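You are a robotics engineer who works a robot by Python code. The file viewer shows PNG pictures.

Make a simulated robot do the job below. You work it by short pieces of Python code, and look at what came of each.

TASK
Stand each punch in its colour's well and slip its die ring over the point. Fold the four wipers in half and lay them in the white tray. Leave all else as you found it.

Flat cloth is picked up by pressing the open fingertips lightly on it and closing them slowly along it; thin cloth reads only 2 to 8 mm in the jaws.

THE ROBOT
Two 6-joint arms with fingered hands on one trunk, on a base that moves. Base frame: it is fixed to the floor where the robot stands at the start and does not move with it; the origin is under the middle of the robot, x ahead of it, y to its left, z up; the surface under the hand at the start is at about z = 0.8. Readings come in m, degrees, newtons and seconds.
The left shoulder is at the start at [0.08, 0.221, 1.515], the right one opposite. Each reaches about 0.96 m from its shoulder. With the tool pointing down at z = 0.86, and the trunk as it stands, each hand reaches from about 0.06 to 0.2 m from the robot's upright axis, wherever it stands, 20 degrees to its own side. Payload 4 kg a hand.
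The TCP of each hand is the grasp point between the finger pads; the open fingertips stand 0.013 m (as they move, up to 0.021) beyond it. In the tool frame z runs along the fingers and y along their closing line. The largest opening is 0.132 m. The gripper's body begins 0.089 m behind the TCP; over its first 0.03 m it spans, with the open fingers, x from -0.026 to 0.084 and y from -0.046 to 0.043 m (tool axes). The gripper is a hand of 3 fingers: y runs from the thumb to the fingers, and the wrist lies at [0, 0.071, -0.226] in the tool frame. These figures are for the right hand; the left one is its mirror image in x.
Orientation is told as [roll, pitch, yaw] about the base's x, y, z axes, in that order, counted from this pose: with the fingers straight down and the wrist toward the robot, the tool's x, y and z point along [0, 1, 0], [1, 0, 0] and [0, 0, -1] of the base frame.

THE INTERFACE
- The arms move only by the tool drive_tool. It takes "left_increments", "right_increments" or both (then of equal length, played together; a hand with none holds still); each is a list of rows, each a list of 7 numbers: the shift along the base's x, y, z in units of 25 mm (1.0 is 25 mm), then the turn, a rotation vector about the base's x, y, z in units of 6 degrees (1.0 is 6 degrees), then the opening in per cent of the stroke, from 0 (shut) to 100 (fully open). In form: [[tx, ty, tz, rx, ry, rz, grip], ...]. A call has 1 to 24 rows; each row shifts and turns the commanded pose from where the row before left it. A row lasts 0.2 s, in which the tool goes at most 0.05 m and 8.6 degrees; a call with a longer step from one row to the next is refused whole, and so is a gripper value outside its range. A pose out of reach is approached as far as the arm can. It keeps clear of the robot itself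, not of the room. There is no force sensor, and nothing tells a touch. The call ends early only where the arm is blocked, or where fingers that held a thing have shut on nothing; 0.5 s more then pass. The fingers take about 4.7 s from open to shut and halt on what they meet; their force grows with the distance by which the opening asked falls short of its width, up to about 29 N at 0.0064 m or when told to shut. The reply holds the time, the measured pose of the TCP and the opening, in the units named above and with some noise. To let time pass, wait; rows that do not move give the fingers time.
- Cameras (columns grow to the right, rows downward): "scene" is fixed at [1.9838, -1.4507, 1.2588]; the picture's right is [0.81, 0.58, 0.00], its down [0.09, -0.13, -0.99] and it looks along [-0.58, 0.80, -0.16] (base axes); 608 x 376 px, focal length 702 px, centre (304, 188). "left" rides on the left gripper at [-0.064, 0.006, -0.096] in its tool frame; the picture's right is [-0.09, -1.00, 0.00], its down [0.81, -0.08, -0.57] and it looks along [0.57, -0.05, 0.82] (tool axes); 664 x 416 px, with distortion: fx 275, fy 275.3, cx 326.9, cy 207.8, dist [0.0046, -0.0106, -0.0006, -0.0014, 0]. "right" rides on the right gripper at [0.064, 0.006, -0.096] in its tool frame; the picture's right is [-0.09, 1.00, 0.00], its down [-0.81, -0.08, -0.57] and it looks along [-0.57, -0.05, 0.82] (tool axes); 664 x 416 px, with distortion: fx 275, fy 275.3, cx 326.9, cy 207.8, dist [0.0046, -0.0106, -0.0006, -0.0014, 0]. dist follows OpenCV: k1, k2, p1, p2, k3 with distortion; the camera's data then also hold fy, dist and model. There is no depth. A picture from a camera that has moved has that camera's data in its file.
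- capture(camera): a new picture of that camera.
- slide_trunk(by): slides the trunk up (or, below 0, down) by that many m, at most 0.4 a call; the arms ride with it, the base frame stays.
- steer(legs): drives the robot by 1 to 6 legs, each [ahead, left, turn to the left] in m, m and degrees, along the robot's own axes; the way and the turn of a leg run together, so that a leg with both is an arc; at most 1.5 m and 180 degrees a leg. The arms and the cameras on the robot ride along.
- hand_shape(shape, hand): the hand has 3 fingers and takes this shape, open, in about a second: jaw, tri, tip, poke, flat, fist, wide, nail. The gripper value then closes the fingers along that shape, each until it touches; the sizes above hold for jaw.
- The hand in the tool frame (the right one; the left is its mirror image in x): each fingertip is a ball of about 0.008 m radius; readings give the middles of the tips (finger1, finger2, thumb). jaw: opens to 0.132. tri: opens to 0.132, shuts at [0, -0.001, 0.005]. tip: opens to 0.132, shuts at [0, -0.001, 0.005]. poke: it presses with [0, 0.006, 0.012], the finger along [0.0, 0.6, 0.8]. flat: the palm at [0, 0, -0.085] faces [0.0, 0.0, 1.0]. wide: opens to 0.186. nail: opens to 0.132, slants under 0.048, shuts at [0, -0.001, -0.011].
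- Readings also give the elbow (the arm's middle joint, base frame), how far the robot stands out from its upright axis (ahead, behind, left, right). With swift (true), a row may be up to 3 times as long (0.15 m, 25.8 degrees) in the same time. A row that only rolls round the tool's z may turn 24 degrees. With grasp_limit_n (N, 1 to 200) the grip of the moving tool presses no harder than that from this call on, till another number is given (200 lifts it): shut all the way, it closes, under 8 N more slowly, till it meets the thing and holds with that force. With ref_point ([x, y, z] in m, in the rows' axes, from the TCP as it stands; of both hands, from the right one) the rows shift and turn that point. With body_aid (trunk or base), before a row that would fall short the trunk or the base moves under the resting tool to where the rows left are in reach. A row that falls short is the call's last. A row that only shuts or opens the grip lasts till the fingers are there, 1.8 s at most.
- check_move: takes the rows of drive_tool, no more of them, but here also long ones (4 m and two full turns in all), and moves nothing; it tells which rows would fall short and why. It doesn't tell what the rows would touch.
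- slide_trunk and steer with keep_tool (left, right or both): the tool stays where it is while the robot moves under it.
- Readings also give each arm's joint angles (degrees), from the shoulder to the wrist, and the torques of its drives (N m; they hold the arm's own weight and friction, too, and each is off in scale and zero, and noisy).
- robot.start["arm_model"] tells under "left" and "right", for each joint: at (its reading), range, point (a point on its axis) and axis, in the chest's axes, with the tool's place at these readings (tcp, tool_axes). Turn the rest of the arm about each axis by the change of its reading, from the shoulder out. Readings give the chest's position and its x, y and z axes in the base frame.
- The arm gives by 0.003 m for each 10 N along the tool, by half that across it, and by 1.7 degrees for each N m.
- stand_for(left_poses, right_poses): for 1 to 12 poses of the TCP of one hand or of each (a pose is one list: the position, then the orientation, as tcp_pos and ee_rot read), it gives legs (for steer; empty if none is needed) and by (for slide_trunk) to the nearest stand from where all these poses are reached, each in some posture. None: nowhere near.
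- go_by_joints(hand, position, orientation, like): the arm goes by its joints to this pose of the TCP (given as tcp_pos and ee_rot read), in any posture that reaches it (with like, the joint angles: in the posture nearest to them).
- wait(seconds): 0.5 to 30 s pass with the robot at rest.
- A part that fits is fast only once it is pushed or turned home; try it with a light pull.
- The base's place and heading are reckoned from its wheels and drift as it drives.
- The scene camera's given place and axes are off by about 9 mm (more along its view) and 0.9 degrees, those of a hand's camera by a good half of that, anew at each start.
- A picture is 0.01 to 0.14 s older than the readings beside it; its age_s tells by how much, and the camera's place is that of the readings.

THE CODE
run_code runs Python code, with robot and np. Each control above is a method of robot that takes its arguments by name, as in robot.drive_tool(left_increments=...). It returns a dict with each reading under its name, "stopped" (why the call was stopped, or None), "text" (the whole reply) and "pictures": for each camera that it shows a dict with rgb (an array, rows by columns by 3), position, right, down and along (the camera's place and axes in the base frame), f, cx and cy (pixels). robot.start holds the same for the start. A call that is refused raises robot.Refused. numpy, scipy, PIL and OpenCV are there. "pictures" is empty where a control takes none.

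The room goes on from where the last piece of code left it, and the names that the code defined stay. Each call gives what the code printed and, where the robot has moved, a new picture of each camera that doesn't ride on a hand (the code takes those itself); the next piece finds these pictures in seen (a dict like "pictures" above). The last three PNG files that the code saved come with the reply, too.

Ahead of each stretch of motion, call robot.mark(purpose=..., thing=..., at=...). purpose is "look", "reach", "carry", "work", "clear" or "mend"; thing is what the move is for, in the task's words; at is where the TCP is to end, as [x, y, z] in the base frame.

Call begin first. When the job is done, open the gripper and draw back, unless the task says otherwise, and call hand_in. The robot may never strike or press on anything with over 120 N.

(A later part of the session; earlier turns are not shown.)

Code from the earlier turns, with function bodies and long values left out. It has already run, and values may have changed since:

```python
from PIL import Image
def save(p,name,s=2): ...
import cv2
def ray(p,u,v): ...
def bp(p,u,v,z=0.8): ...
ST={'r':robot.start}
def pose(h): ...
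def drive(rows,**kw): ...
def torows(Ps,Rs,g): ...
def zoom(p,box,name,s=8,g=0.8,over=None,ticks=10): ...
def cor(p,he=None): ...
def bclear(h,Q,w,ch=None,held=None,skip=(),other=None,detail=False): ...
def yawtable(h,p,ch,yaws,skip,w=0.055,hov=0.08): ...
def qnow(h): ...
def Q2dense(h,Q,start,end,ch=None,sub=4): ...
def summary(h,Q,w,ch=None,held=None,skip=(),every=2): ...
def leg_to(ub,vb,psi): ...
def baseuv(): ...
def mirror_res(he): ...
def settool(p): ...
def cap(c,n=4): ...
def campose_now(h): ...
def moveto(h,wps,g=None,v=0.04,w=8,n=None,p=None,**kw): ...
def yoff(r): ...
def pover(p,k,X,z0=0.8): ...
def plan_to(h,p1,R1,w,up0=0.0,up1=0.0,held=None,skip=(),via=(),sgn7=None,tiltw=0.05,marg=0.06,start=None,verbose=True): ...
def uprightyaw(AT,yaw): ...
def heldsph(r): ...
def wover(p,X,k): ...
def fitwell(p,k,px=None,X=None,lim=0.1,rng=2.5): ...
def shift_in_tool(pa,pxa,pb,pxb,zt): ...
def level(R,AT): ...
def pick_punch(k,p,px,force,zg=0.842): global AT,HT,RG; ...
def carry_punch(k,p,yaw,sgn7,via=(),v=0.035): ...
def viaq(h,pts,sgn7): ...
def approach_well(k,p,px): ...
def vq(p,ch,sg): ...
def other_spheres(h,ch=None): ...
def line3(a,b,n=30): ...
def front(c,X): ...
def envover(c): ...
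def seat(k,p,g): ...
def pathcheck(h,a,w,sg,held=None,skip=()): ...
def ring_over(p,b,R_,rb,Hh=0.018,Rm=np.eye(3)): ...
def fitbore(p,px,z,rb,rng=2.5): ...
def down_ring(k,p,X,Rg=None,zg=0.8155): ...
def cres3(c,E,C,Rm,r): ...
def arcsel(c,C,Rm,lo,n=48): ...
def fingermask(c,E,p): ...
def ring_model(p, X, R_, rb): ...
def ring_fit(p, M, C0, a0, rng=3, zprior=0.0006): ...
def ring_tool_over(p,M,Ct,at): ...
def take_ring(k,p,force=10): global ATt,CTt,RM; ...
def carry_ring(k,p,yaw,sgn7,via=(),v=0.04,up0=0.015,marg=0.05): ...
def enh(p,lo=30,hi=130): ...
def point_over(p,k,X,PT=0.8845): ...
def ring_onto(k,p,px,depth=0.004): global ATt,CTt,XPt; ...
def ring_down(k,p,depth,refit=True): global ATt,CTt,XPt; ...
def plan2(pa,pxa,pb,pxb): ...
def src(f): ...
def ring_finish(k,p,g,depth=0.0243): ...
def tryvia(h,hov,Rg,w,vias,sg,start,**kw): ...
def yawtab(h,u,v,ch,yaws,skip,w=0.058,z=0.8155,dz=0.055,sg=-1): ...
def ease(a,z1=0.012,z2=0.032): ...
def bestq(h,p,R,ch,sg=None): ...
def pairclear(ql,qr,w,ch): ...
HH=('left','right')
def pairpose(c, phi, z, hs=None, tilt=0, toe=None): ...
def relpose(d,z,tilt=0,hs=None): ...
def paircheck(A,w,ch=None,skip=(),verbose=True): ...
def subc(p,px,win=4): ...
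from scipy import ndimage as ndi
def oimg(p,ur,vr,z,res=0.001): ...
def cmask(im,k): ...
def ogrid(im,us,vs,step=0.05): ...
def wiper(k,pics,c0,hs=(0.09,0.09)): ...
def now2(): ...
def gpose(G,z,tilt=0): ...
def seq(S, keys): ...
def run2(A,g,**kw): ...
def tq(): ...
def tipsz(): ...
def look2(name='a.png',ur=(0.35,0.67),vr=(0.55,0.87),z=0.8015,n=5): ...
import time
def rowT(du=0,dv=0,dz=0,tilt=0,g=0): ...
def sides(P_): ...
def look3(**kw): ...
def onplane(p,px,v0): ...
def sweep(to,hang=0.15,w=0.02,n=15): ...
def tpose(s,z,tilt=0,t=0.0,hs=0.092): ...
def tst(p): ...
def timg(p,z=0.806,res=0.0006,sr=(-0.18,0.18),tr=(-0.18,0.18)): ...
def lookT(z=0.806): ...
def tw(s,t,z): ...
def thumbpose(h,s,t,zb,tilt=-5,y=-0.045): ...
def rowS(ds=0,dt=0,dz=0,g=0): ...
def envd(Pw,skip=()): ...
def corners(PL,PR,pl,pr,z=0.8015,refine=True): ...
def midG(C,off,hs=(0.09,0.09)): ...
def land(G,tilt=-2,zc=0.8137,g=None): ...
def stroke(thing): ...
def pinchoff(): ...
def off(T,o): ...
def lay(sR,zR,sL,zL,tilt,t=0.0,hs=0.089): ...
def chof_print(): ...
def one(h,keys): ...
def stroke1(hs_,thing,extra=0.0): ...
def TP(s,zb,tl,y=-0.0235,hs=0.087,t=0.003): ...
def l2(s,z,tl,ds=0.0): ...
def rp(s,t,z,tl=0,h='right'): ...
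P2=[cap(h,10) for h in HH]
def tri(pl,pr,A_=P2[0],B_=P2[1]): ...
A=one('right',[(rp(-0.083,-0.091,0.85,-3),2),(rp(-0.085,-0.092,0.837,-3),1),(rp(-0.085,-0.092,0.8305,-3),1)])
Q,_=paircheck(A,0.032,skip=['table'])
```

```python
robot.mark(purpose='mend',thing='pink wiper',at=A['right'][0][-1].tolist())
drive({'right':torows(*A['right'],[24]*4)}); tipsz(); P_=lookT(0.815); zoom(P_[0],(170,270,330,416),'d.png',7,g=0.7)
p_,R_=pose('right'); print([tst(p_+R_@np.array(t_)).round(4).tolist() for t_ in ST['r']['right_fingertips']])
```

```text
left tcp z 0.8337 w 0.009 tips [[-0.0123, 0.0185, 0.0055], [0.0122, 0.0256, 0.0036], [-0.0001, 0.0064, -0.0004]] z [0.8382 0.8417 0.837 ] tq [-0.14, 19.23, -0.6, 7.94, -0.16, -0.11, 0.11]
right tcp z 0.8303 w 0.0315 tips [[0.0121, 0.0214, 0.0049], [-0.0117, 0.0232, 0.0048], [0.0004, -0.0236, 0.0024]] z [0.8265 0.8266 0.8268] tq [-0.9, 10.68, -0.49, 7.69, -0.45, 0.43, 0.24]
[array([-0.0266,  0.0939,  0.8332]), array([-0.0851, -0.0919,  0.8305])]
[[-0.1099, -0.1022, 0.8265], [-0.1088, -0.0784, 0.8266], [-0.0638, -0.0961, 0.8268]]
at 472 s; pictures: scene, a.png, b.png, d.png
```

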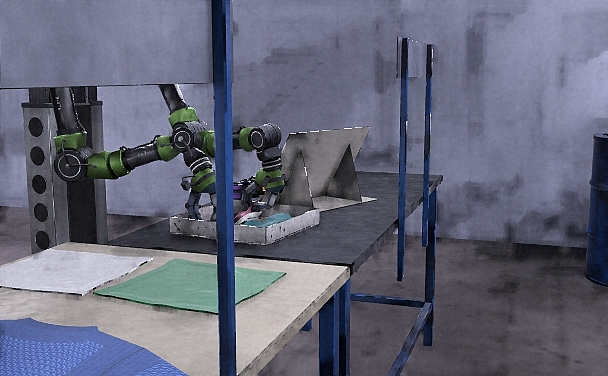

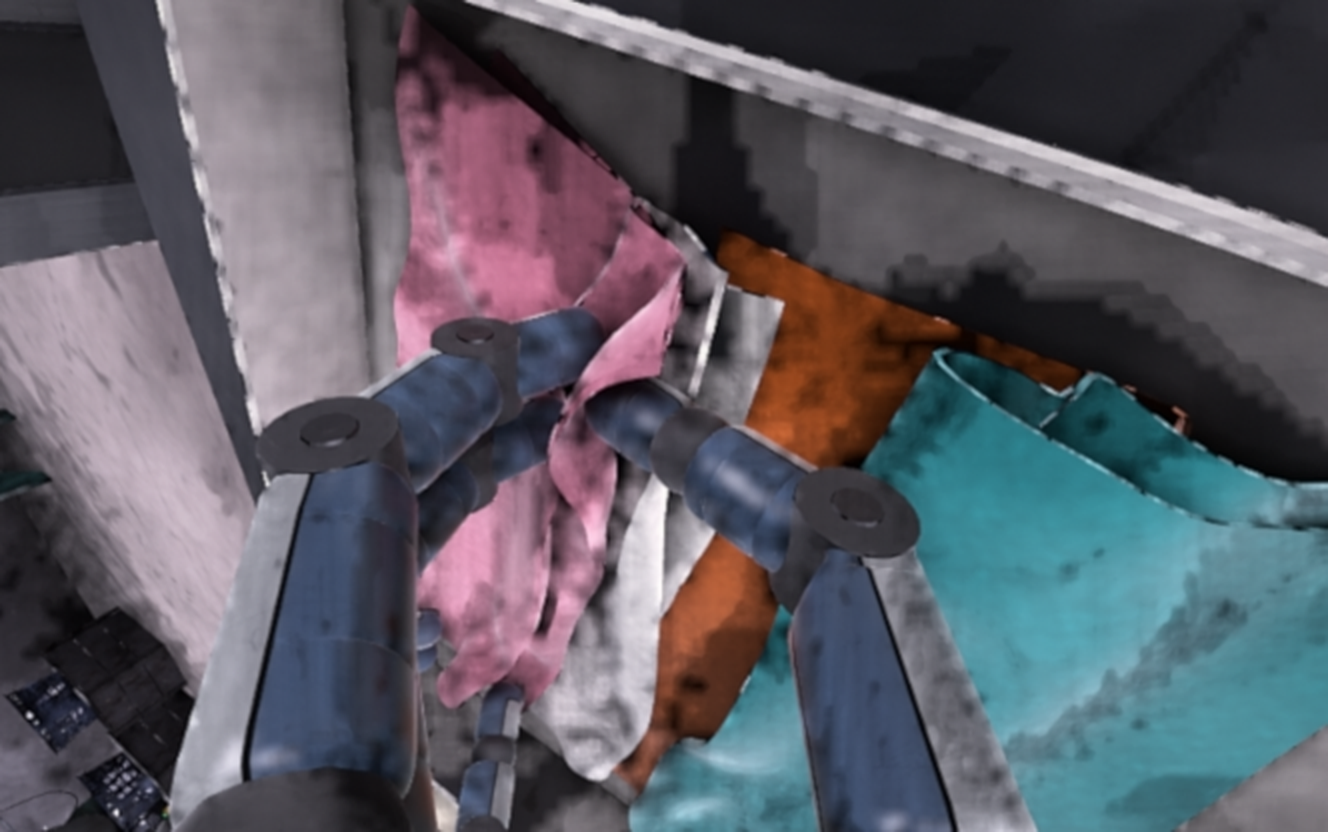

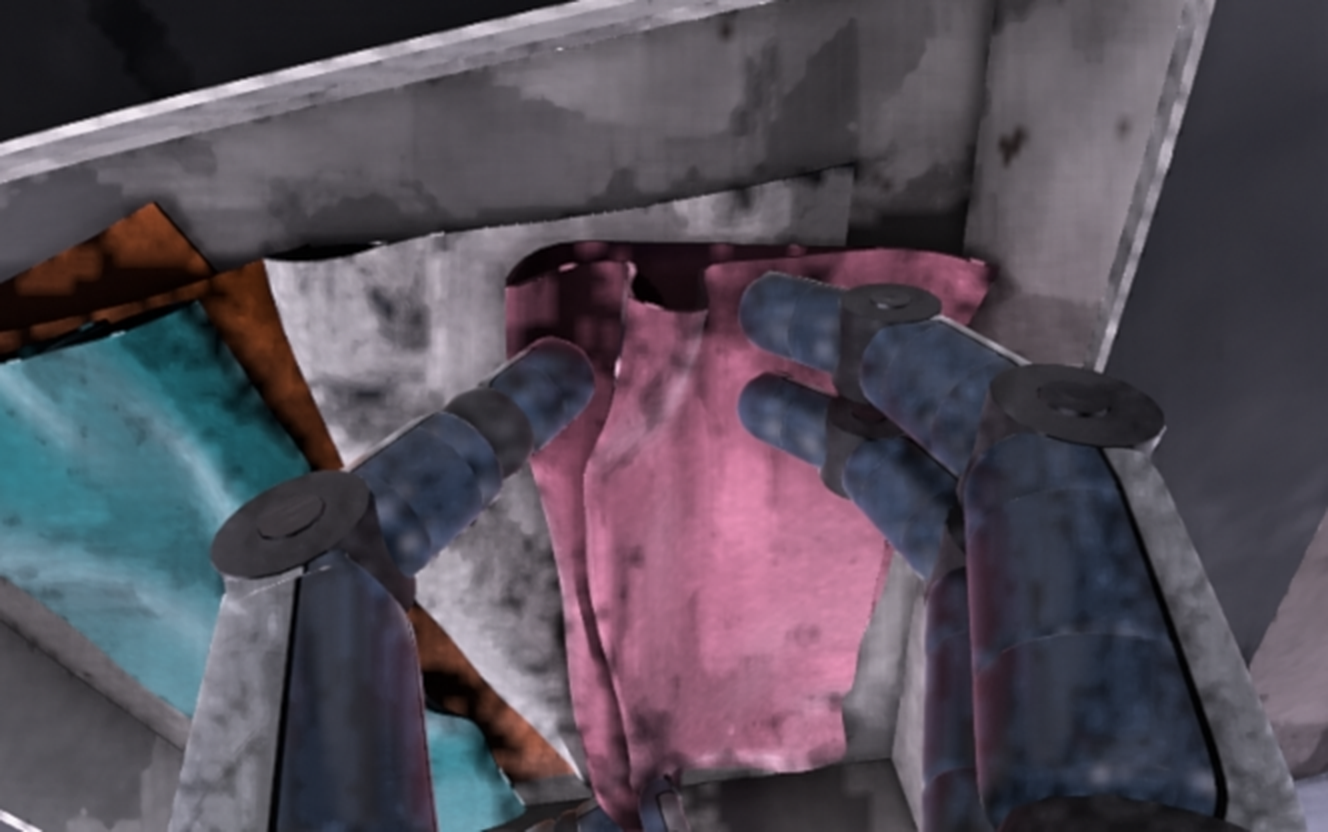

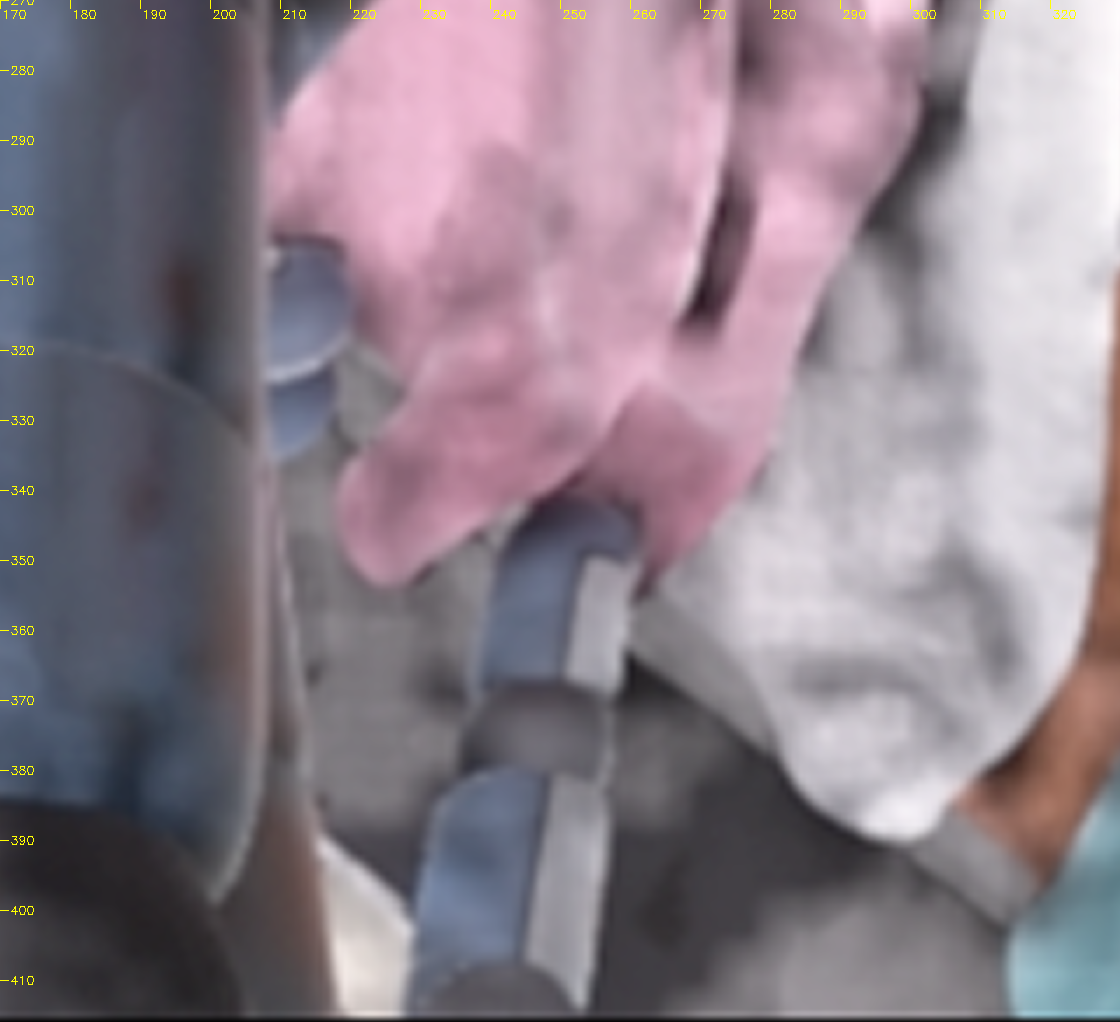

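```python
robot.mark(purpose='mend',thing='pink wiper',at=tw(-0.055,-0.094,0.8295).tolist())
drive({'right':[rowS(0.005,-0.0004,-0.0005,24)]*2+[rowS(0.005,-0.0004,0,24)]*4}); P_=lookT(0.815); Image.open('c.png').save('d.png')
```

```text
[array([-0.0265,  0.0939,  0.8332]), array([-0.0554, -0.0945,  0.8298])]
at 474 s; pictures: scene, a.png, b.png, d.png
```

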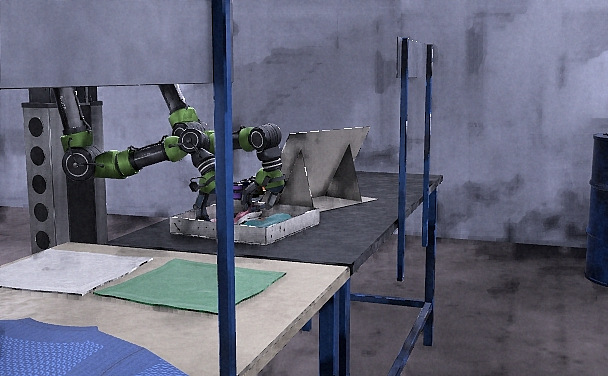

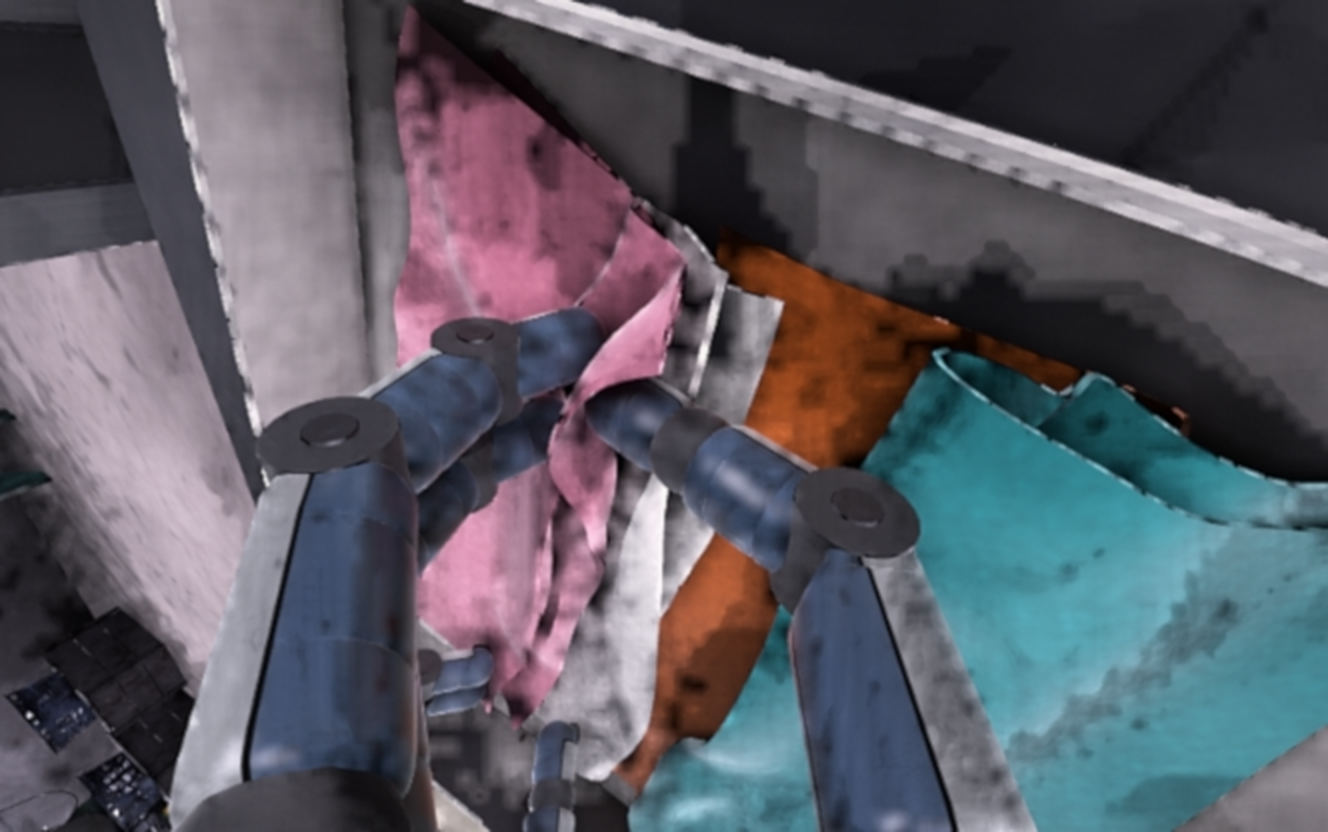

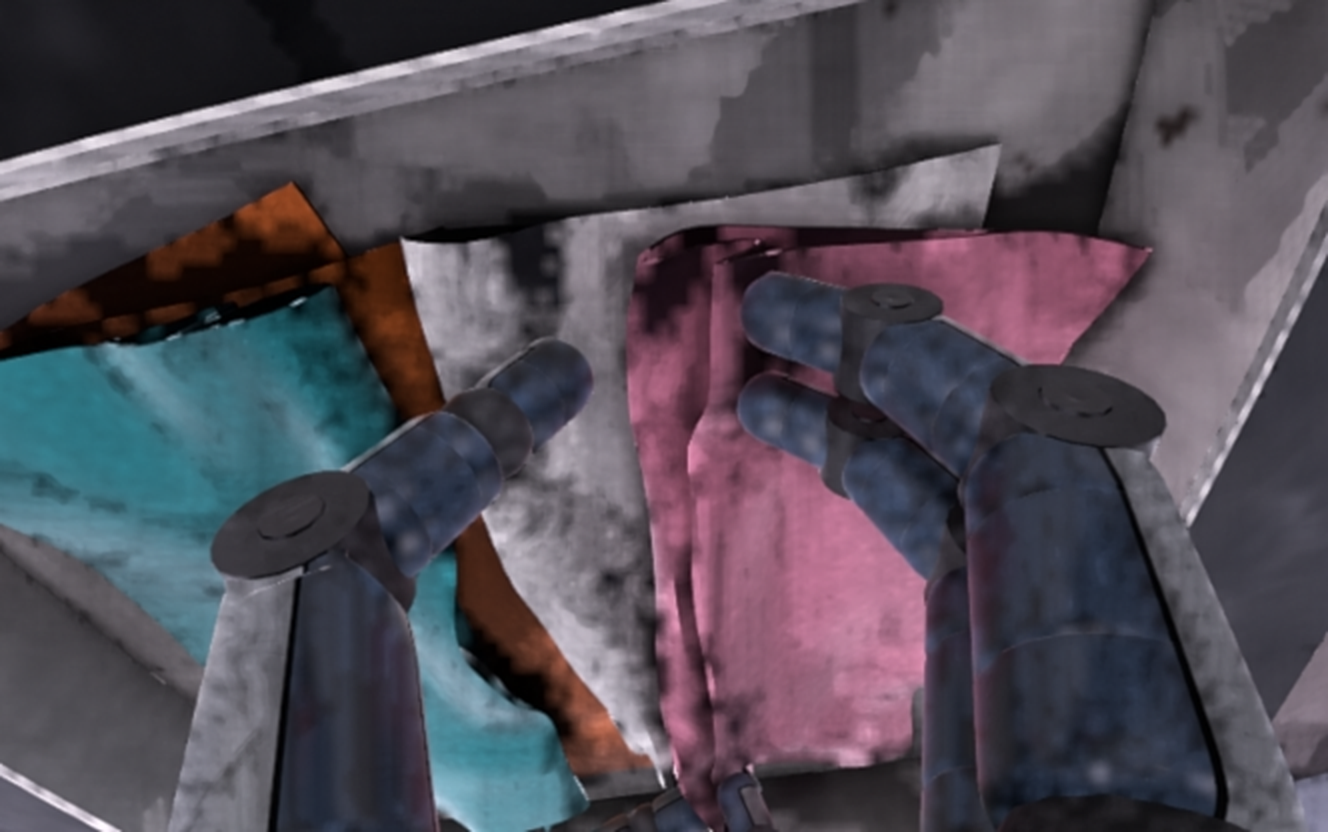

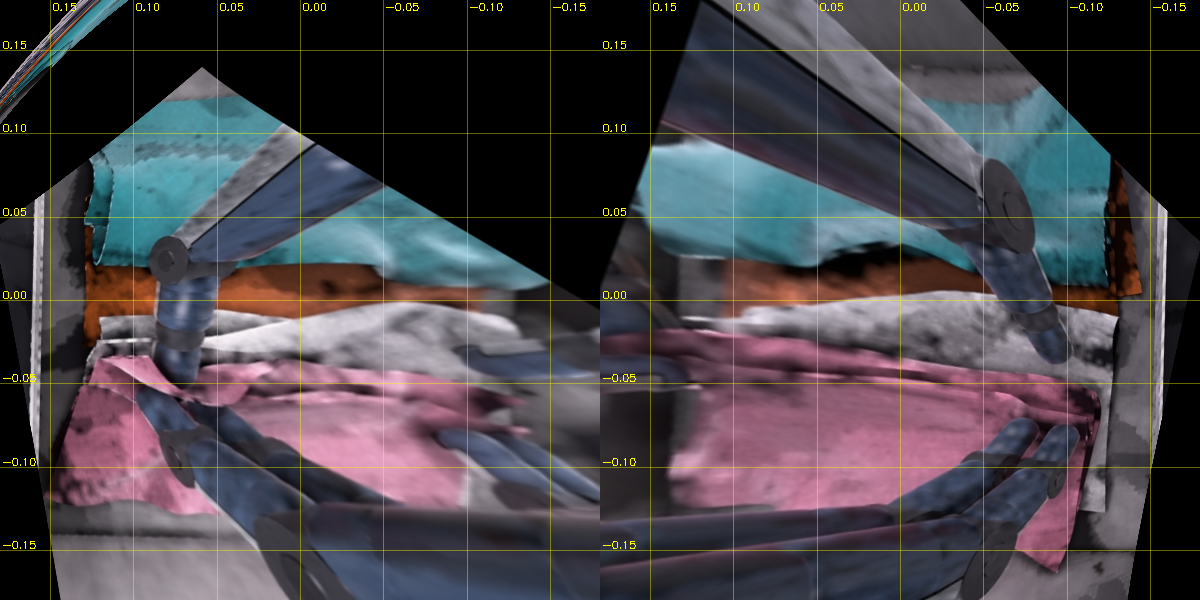

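```python
drive({'right':[rowS(0.002,0,-0.0015,24)]+[rowS(0.004,-0.0005,-0.0003,24)]*3}); tipsz(); P_=lookT(0.815); Image.open('c.png').save('d.png')
```

```text
left tcp z 0.8338 w 0.0087 tips [[-0.0123, 0.0185, 0.0055], [0.0122, 0.0256, 0.0036], [-0.0001, 0.0064, -0.0004]] z [0.8383 0.8418 0.8371] tq [-0.04, 18.35, -0.47, 8.76, -0.13, -0.11, 0.1]
right tcp z 0.827 w 0.0313 tips [[0.0129, 0.024, 0.005], [-0.0117, 0.0232, 0.0048], [-0.0007, -0.0256, 0.0043]] z [0.8232 0.8233 0.8215] tq [-0.88, 12.56, -0.47, 8.19, -0.34, 0.24, 0.18]
[array([-0.0266,  0.0939,  0.8333]), array([-0.041 , -0.0954,  0.8273])]
at 475 s; pictures: scene, a.png, b.png, d.png
```

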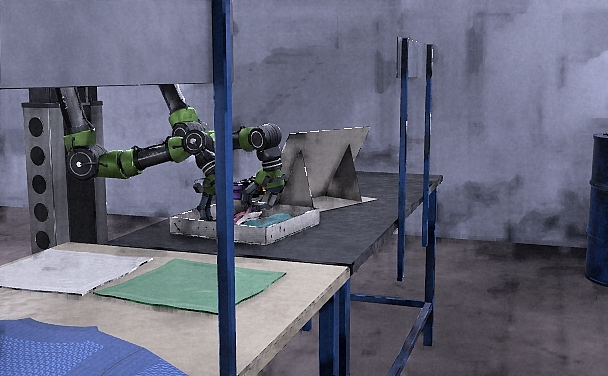

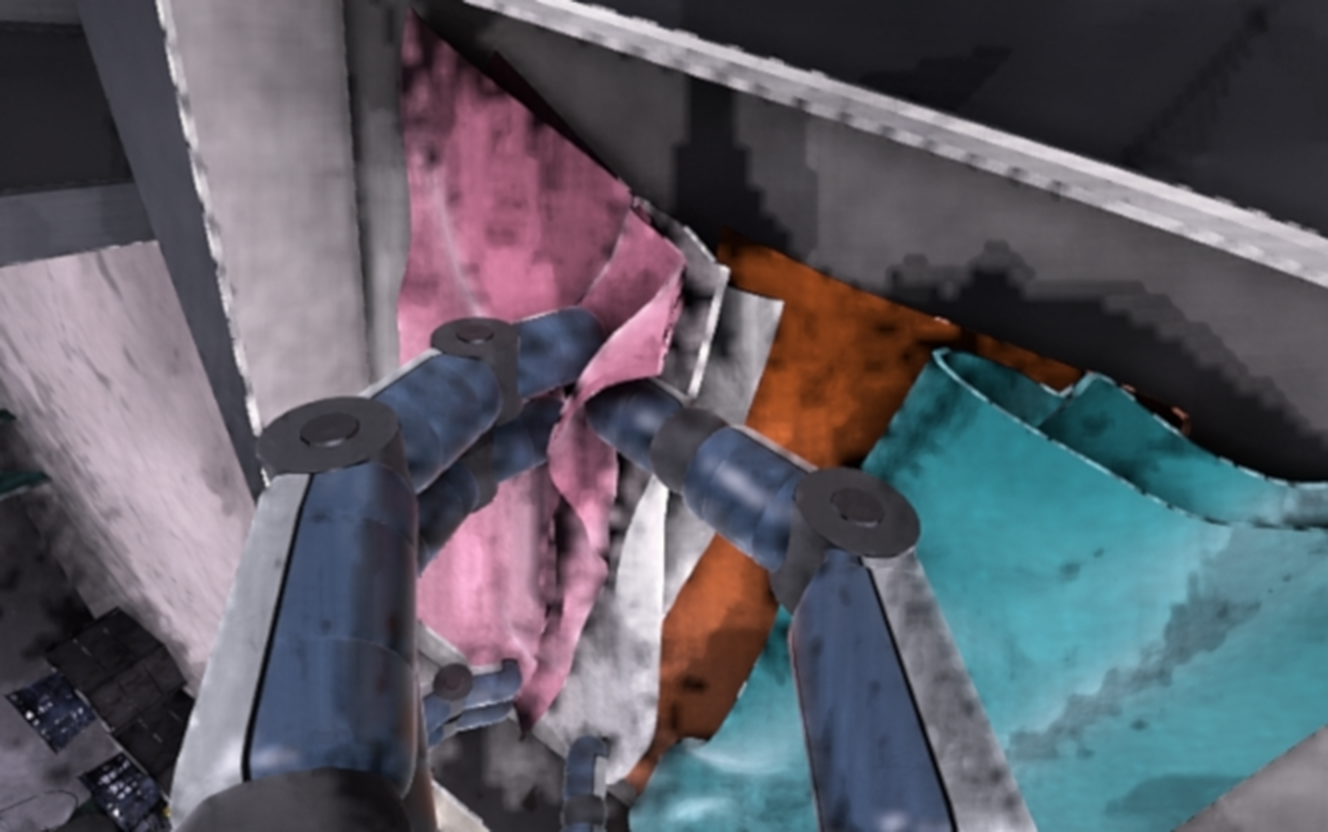

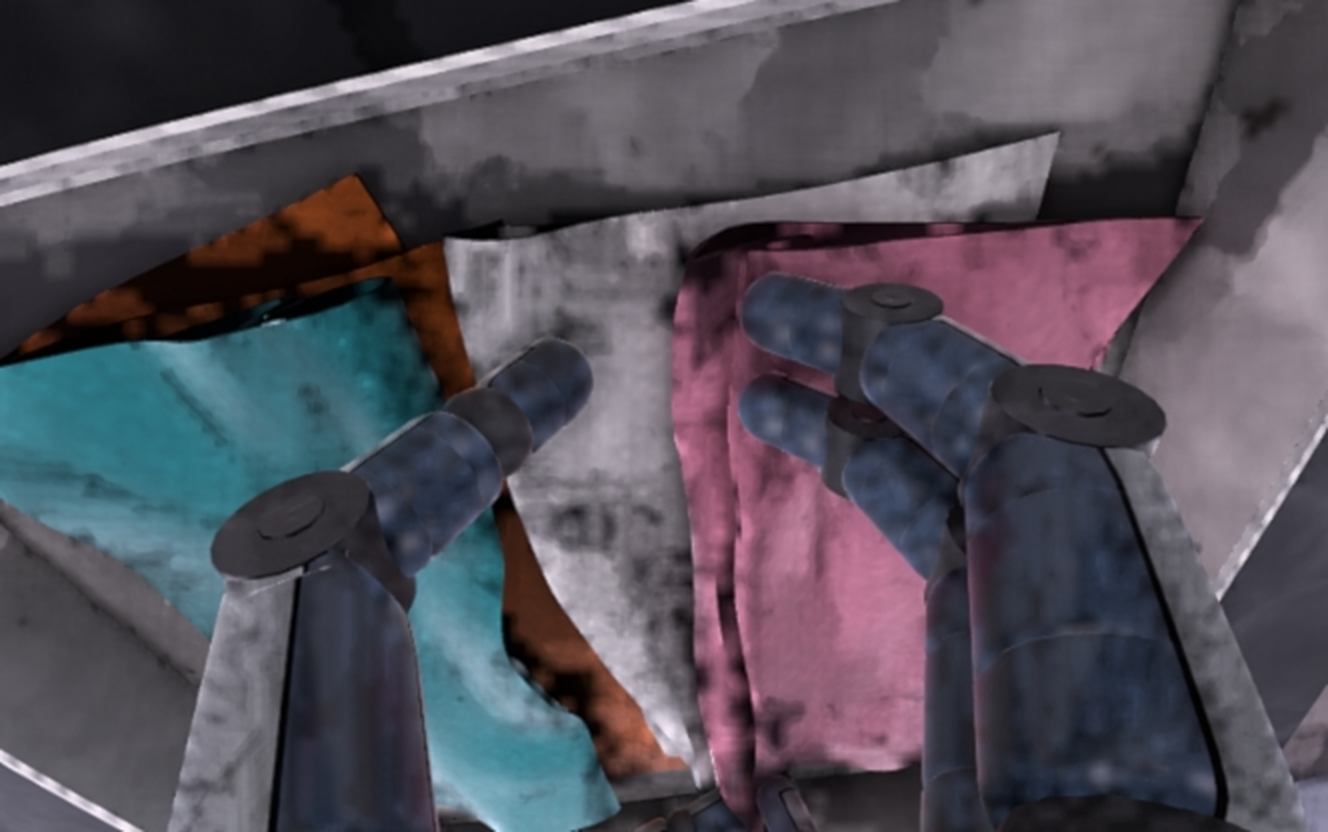

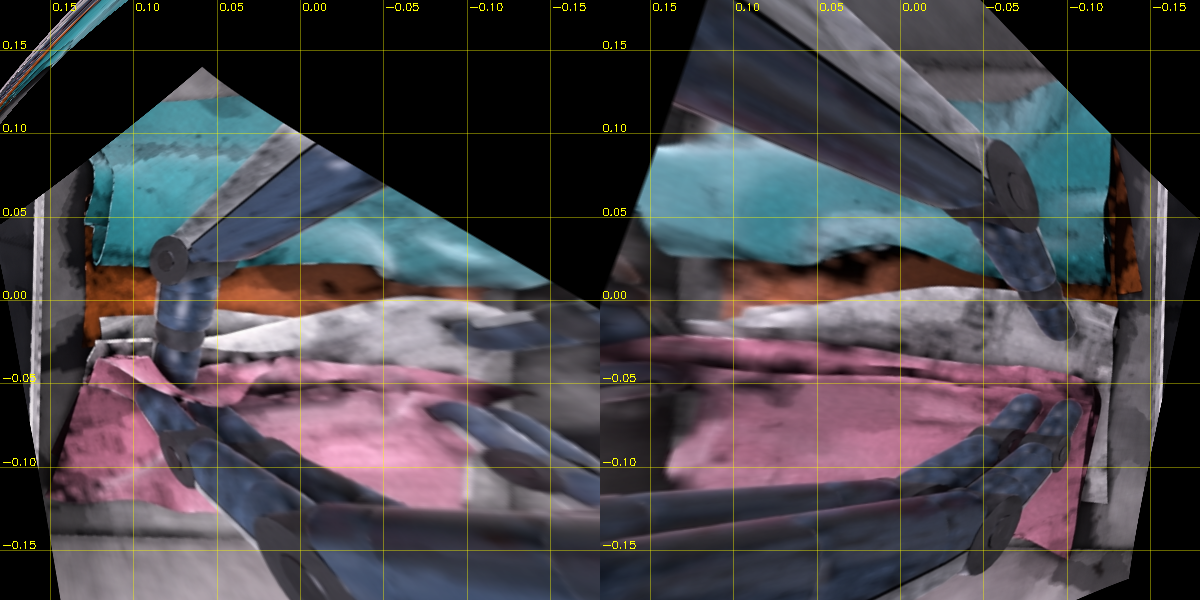

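```python
def fp(s,zb,tl,t=0.092,y=0.0215): return thumbpose('left',s,t,zb,tl,y)
S=now2()
KL=[(fp(-0.045,0.833,-6),5),(fp(-0.002,0.831,2),4),(fp(0.005,0.86,2),2)]
KR=[(rp(-0.041,-0.095,0.85,-3)['right'],5),(rp(-0.035,-0.093,0.875,0)['right'],4),(rp(-0.035,-0.092,0.89,0)['right'],2)]
K=[({'left':a[0],'right':b[0]},a[1]) for a,b in zip(KL,KR)]+[(tpose(-0.045,0.955,0,0,0.092),4)]
A=seq(S,K); paircheck(A,0.03); print([tst(p_).round(3).tolist() for p_ in A['left'][0]])
robot.mark(purpose='clear',thing='pink wiper',at=A['right'][0][-1].tolist())
drive({'left':torows(*A['left'],[20]*11+[30,40,50,55]),'right':torows(*A['right'],[24,24,28,32,36,40,44,48,52,55,55,55,55,55,55])}); tipsz(); P_=lookT(0.815); Image.open('c.png').save('d.png')
```

```text
15 rows {'pair': 0.051, 'left': ((0.009, 'table', 'tip'), 12.2, 5.6), 'right': ((0.013, 'table', 'tip'), 12.3, 2.7)}
[[-0.027, 0.094, 0.833], [-0.026, 0.094, 0.835], [-0.025, 0.094, 0.837], [-0.025, 0.094, 0.84], [-0.024, 0.094, 0.842], [-0.023, 0.095, 0.844], [-0.013, 0.095, 0.844], [-0.002, 0.095, 0.844], [0.009, 0.095, 0.844], [0.019, 0.095, 0.845], [0.023, 0.095, 0.859], [0.026, 0.095, 0.874], [0.008, 0.094, 0.894], [-0.009, 0.093, 0.914], [-0.027, 0.093, 0.935], [-0.045, 0.092, 0.955]]
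left tcp z 0.9554 w 0.0727 tips [[-0.0125, 0.0436, 0.0065], [0.0119, 0.0442, 0.0051], [0.0005, -0.045, 0.0038]] z [0.9487 0.9502 0.9518] tq [0.24, 14.64, -0.53, 8.29, -0.17, 0.38, 0.06]
right tcp z 0.9544 w 0.072 tips [[0.0126, 0.0444, 0.0046], [-0.0122, 0.0436, 0.0053], [0.0005, -0.0443, 0.0047]] z [0.9501 0.9493 0.9495] tq [-0.83, 14.43, -0.62, 6.91, -0.34, 0.29, 0.23]
[array([-0.0453,  0.0916,  0.9551]), array([-0.0454, -0.0919,  0.9545])]
at 479 s; pictures: scene, a.png, b.png, d.png
```

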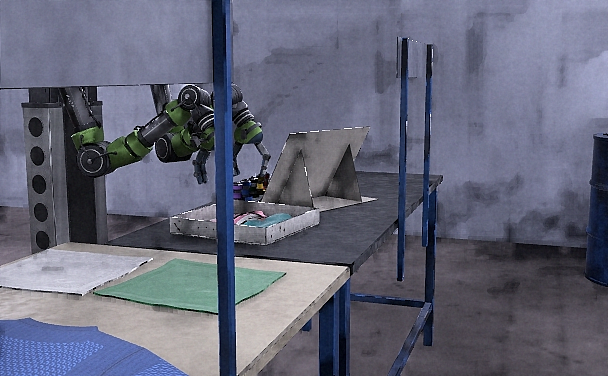

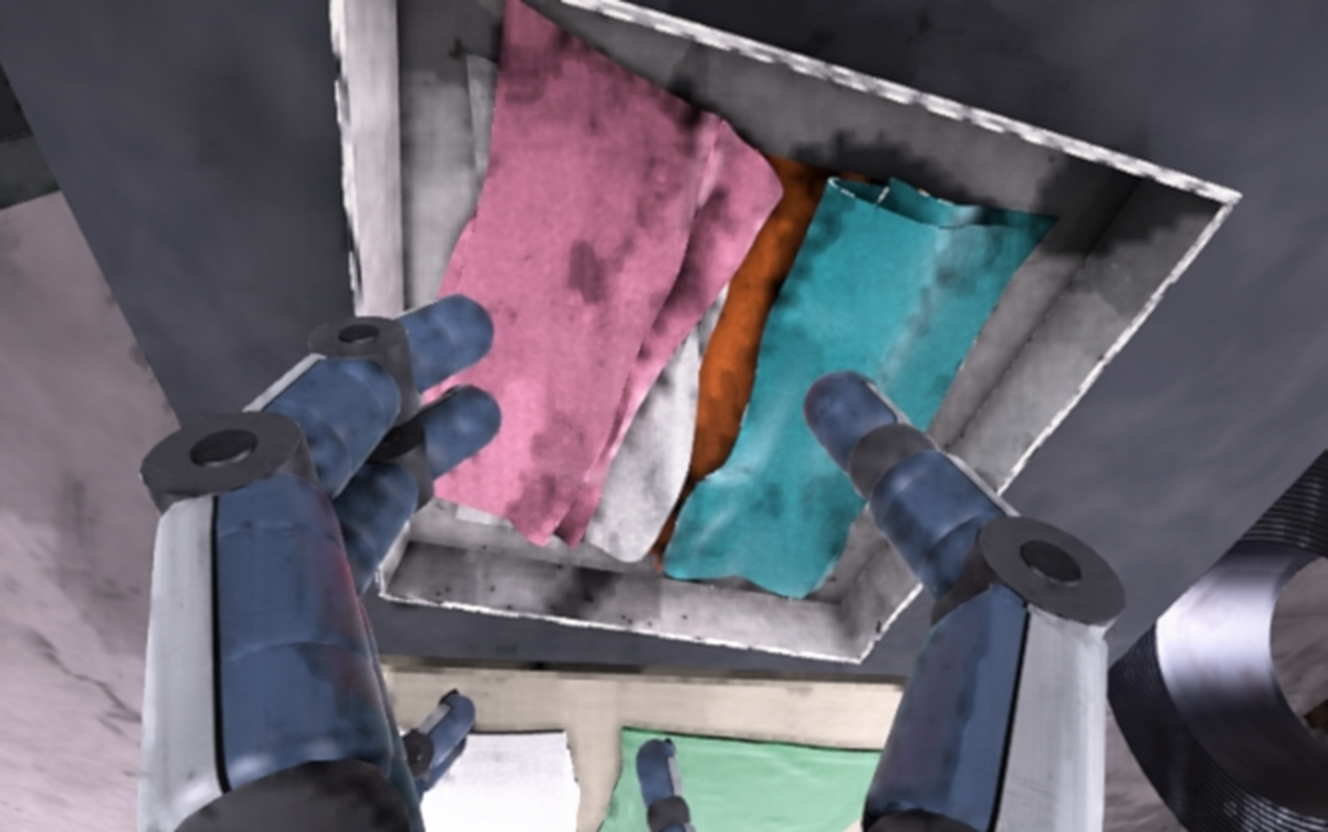

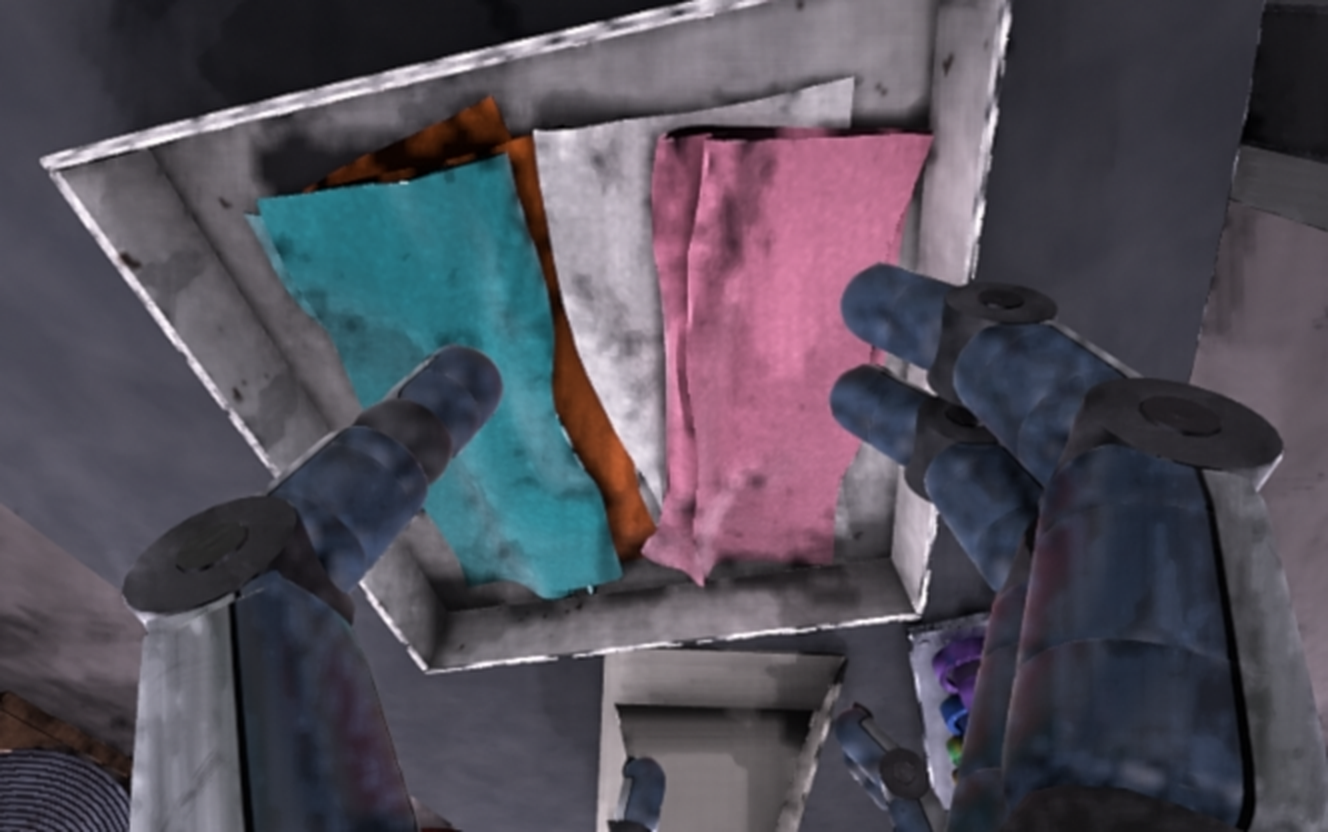

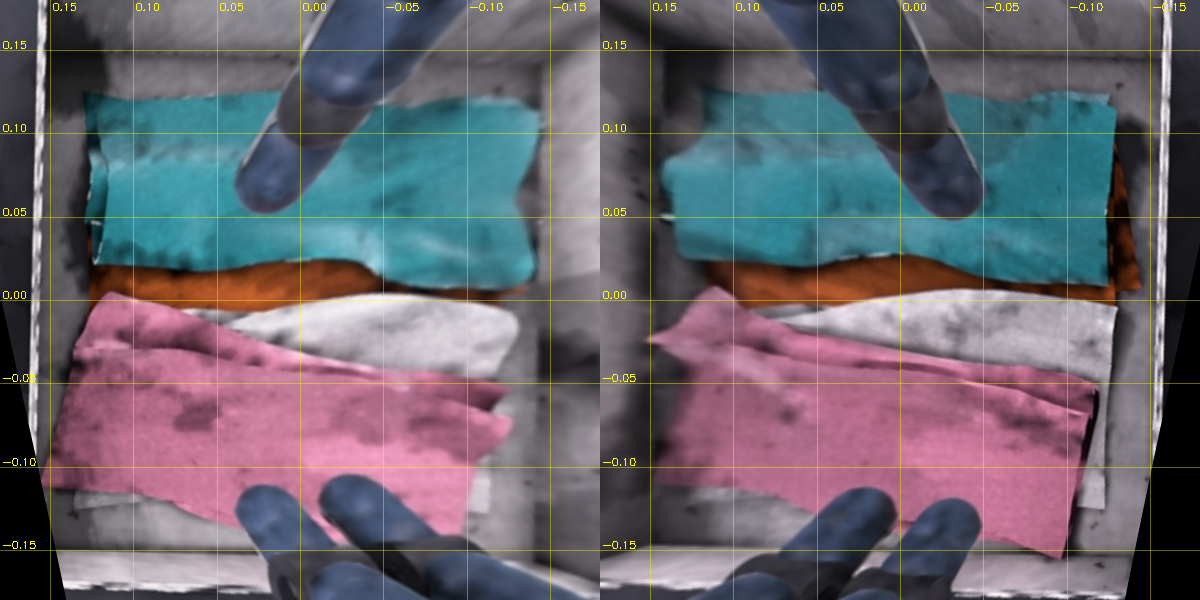

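```python
P2=[cap(h,10) for h in HH]; PF=P2
def msk(im,k):
    hsv=cv2.cvtColor(im,cv2.COLOR_RGB2HSV).astype(int); H_,S_,V_=hsv[...,0],hsv[...,1],hsv[...,2]
    return {'pink':(H_>155)&(H_<178)&(S_>50)&(V_>45),'teal':(H_>82)&(H_<102)&(S_>60)&(V_>45)}[k]
for k,z in (('pink',0.816),('teal',0.817)):
    O=[timg(p_,z,0.001) for p_ in P2]; ss,ts=O[0][1:]
    m=[msk(o[0],k) for o in O]; mm=m[0]|m[1]
    mm[:,ts>0.07]=m[0][:,ts>0.07]; mm[:,ts<-0.085]=m[1][:,ts<-0.085]
    mm=ndi.binary_fill_holes(ndi.binary_opening(ndi.binary_closing(mm,iterations=2),iterations=1))
    pts=np.argwhere(mm).astype(np.float32); rc=cv2.minAreaRect(pts); print(k,'area/flat',mm.sum()/260**2,'hull',cv2.contourArea(cv2.convexHull(pts))/260**2,'rect',rc[1],rc[1][0]*rc[1][1]/260**2)
zoom(P2[0],(200,0,420,150),'a.png',6,g=0.6)
sc=cap('scene',10); zoom(sc,(160,160,330,250),'b.png',7)
zoom(P2[1],(420,290,520,416),'c.png',7)
```

```text
pink area/flat 0.3972041420118343 hull 0.44851331360946745 rect (259.7840270996094, 122.81909942626953) 0.47198876114946187
teal area/flat 0.3654437869822485 hull 0.41948224852071003 rect (259.6075744628906, 117.22406768798828) 0.4501813000170466
at 479 s; pictures: a.png, b.png, c.png
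```

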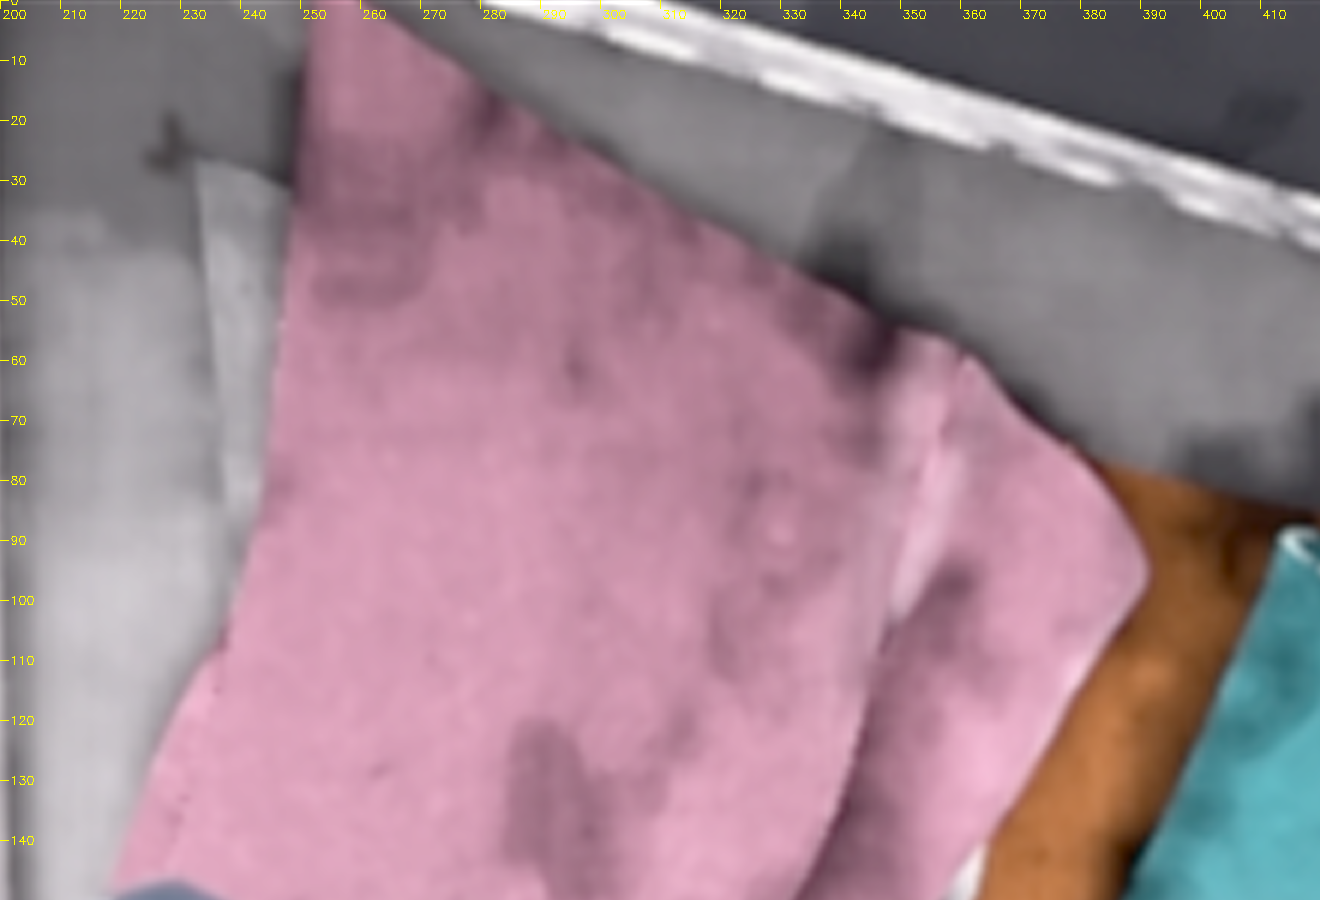

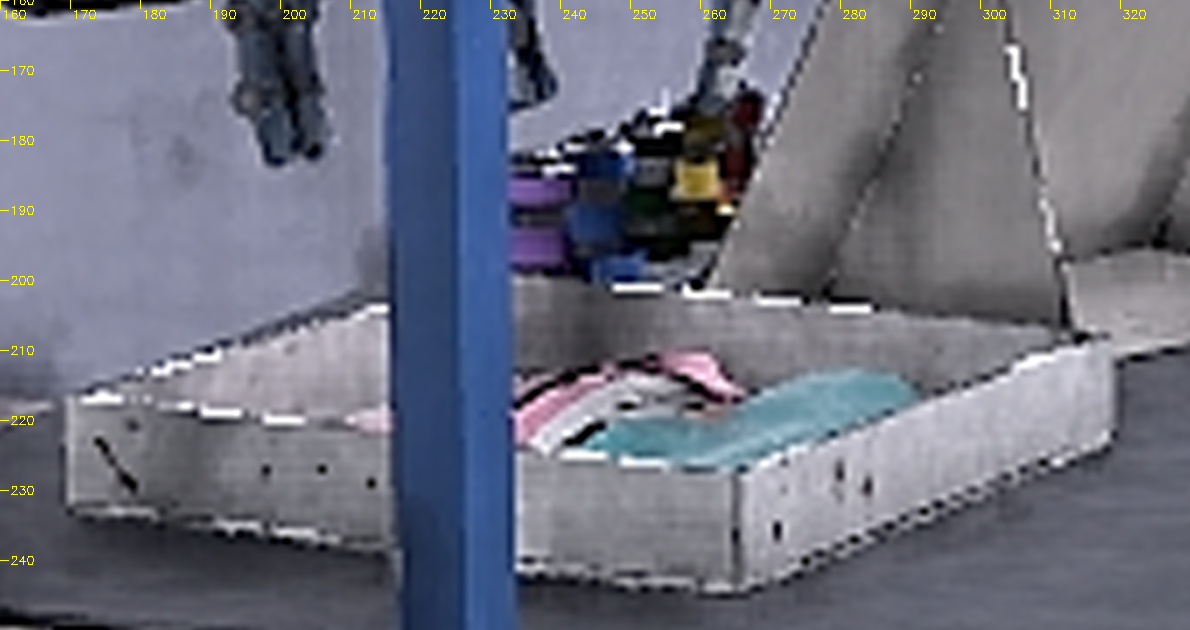

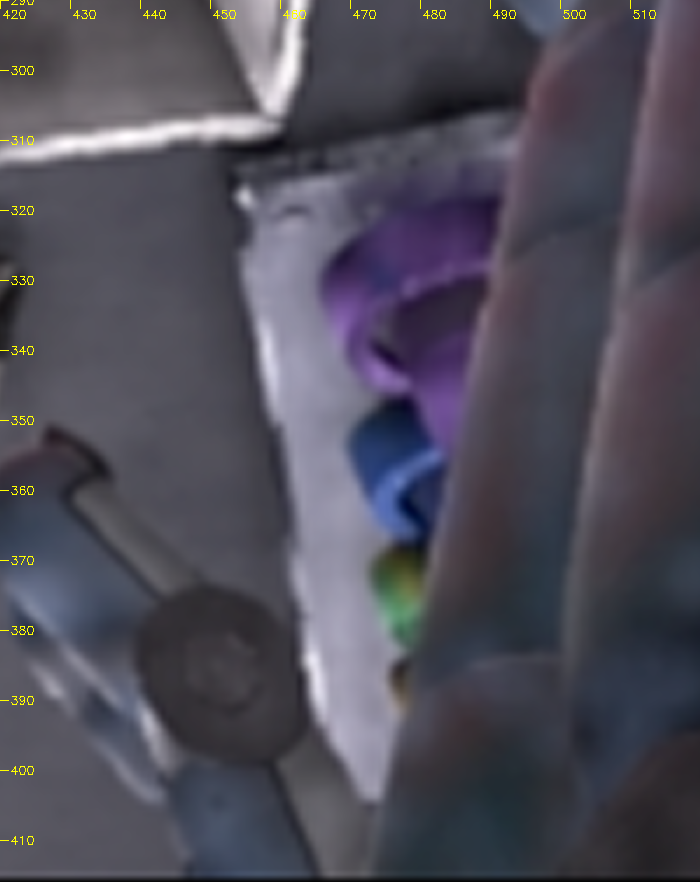

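```python
T=relpose(0.42,1.02,4,hs=0.10); A=seq(now2(),[(T,5)]); paircheck(A,0.132)
robot.mark(purpose='clear',thing='pink wiper',at=T['right'][0].tolist())
run2(A,100); time.sleep(1.0)
P_=[cap(h,8) for h in HH]; save(P_[0],'a.png'); save(P_[1],'b.png'); sc=cap('scene',12); zoom(sc,(165,160,325,250),'c.png',8)
print([ST['r'][h+'_gripper_width'] for h in HH])
```

```text
5 rows {'pair': 0.051, 'left': ((0.072, 'board', 'cam'), 6.2, 6.1), 'right': ((0.1, 'tray', 'tip'), 6.3, 6.0)}
[0.1306, 0.1311]
at 481 s; pictures: scene, a.png, b.png, c.png
```

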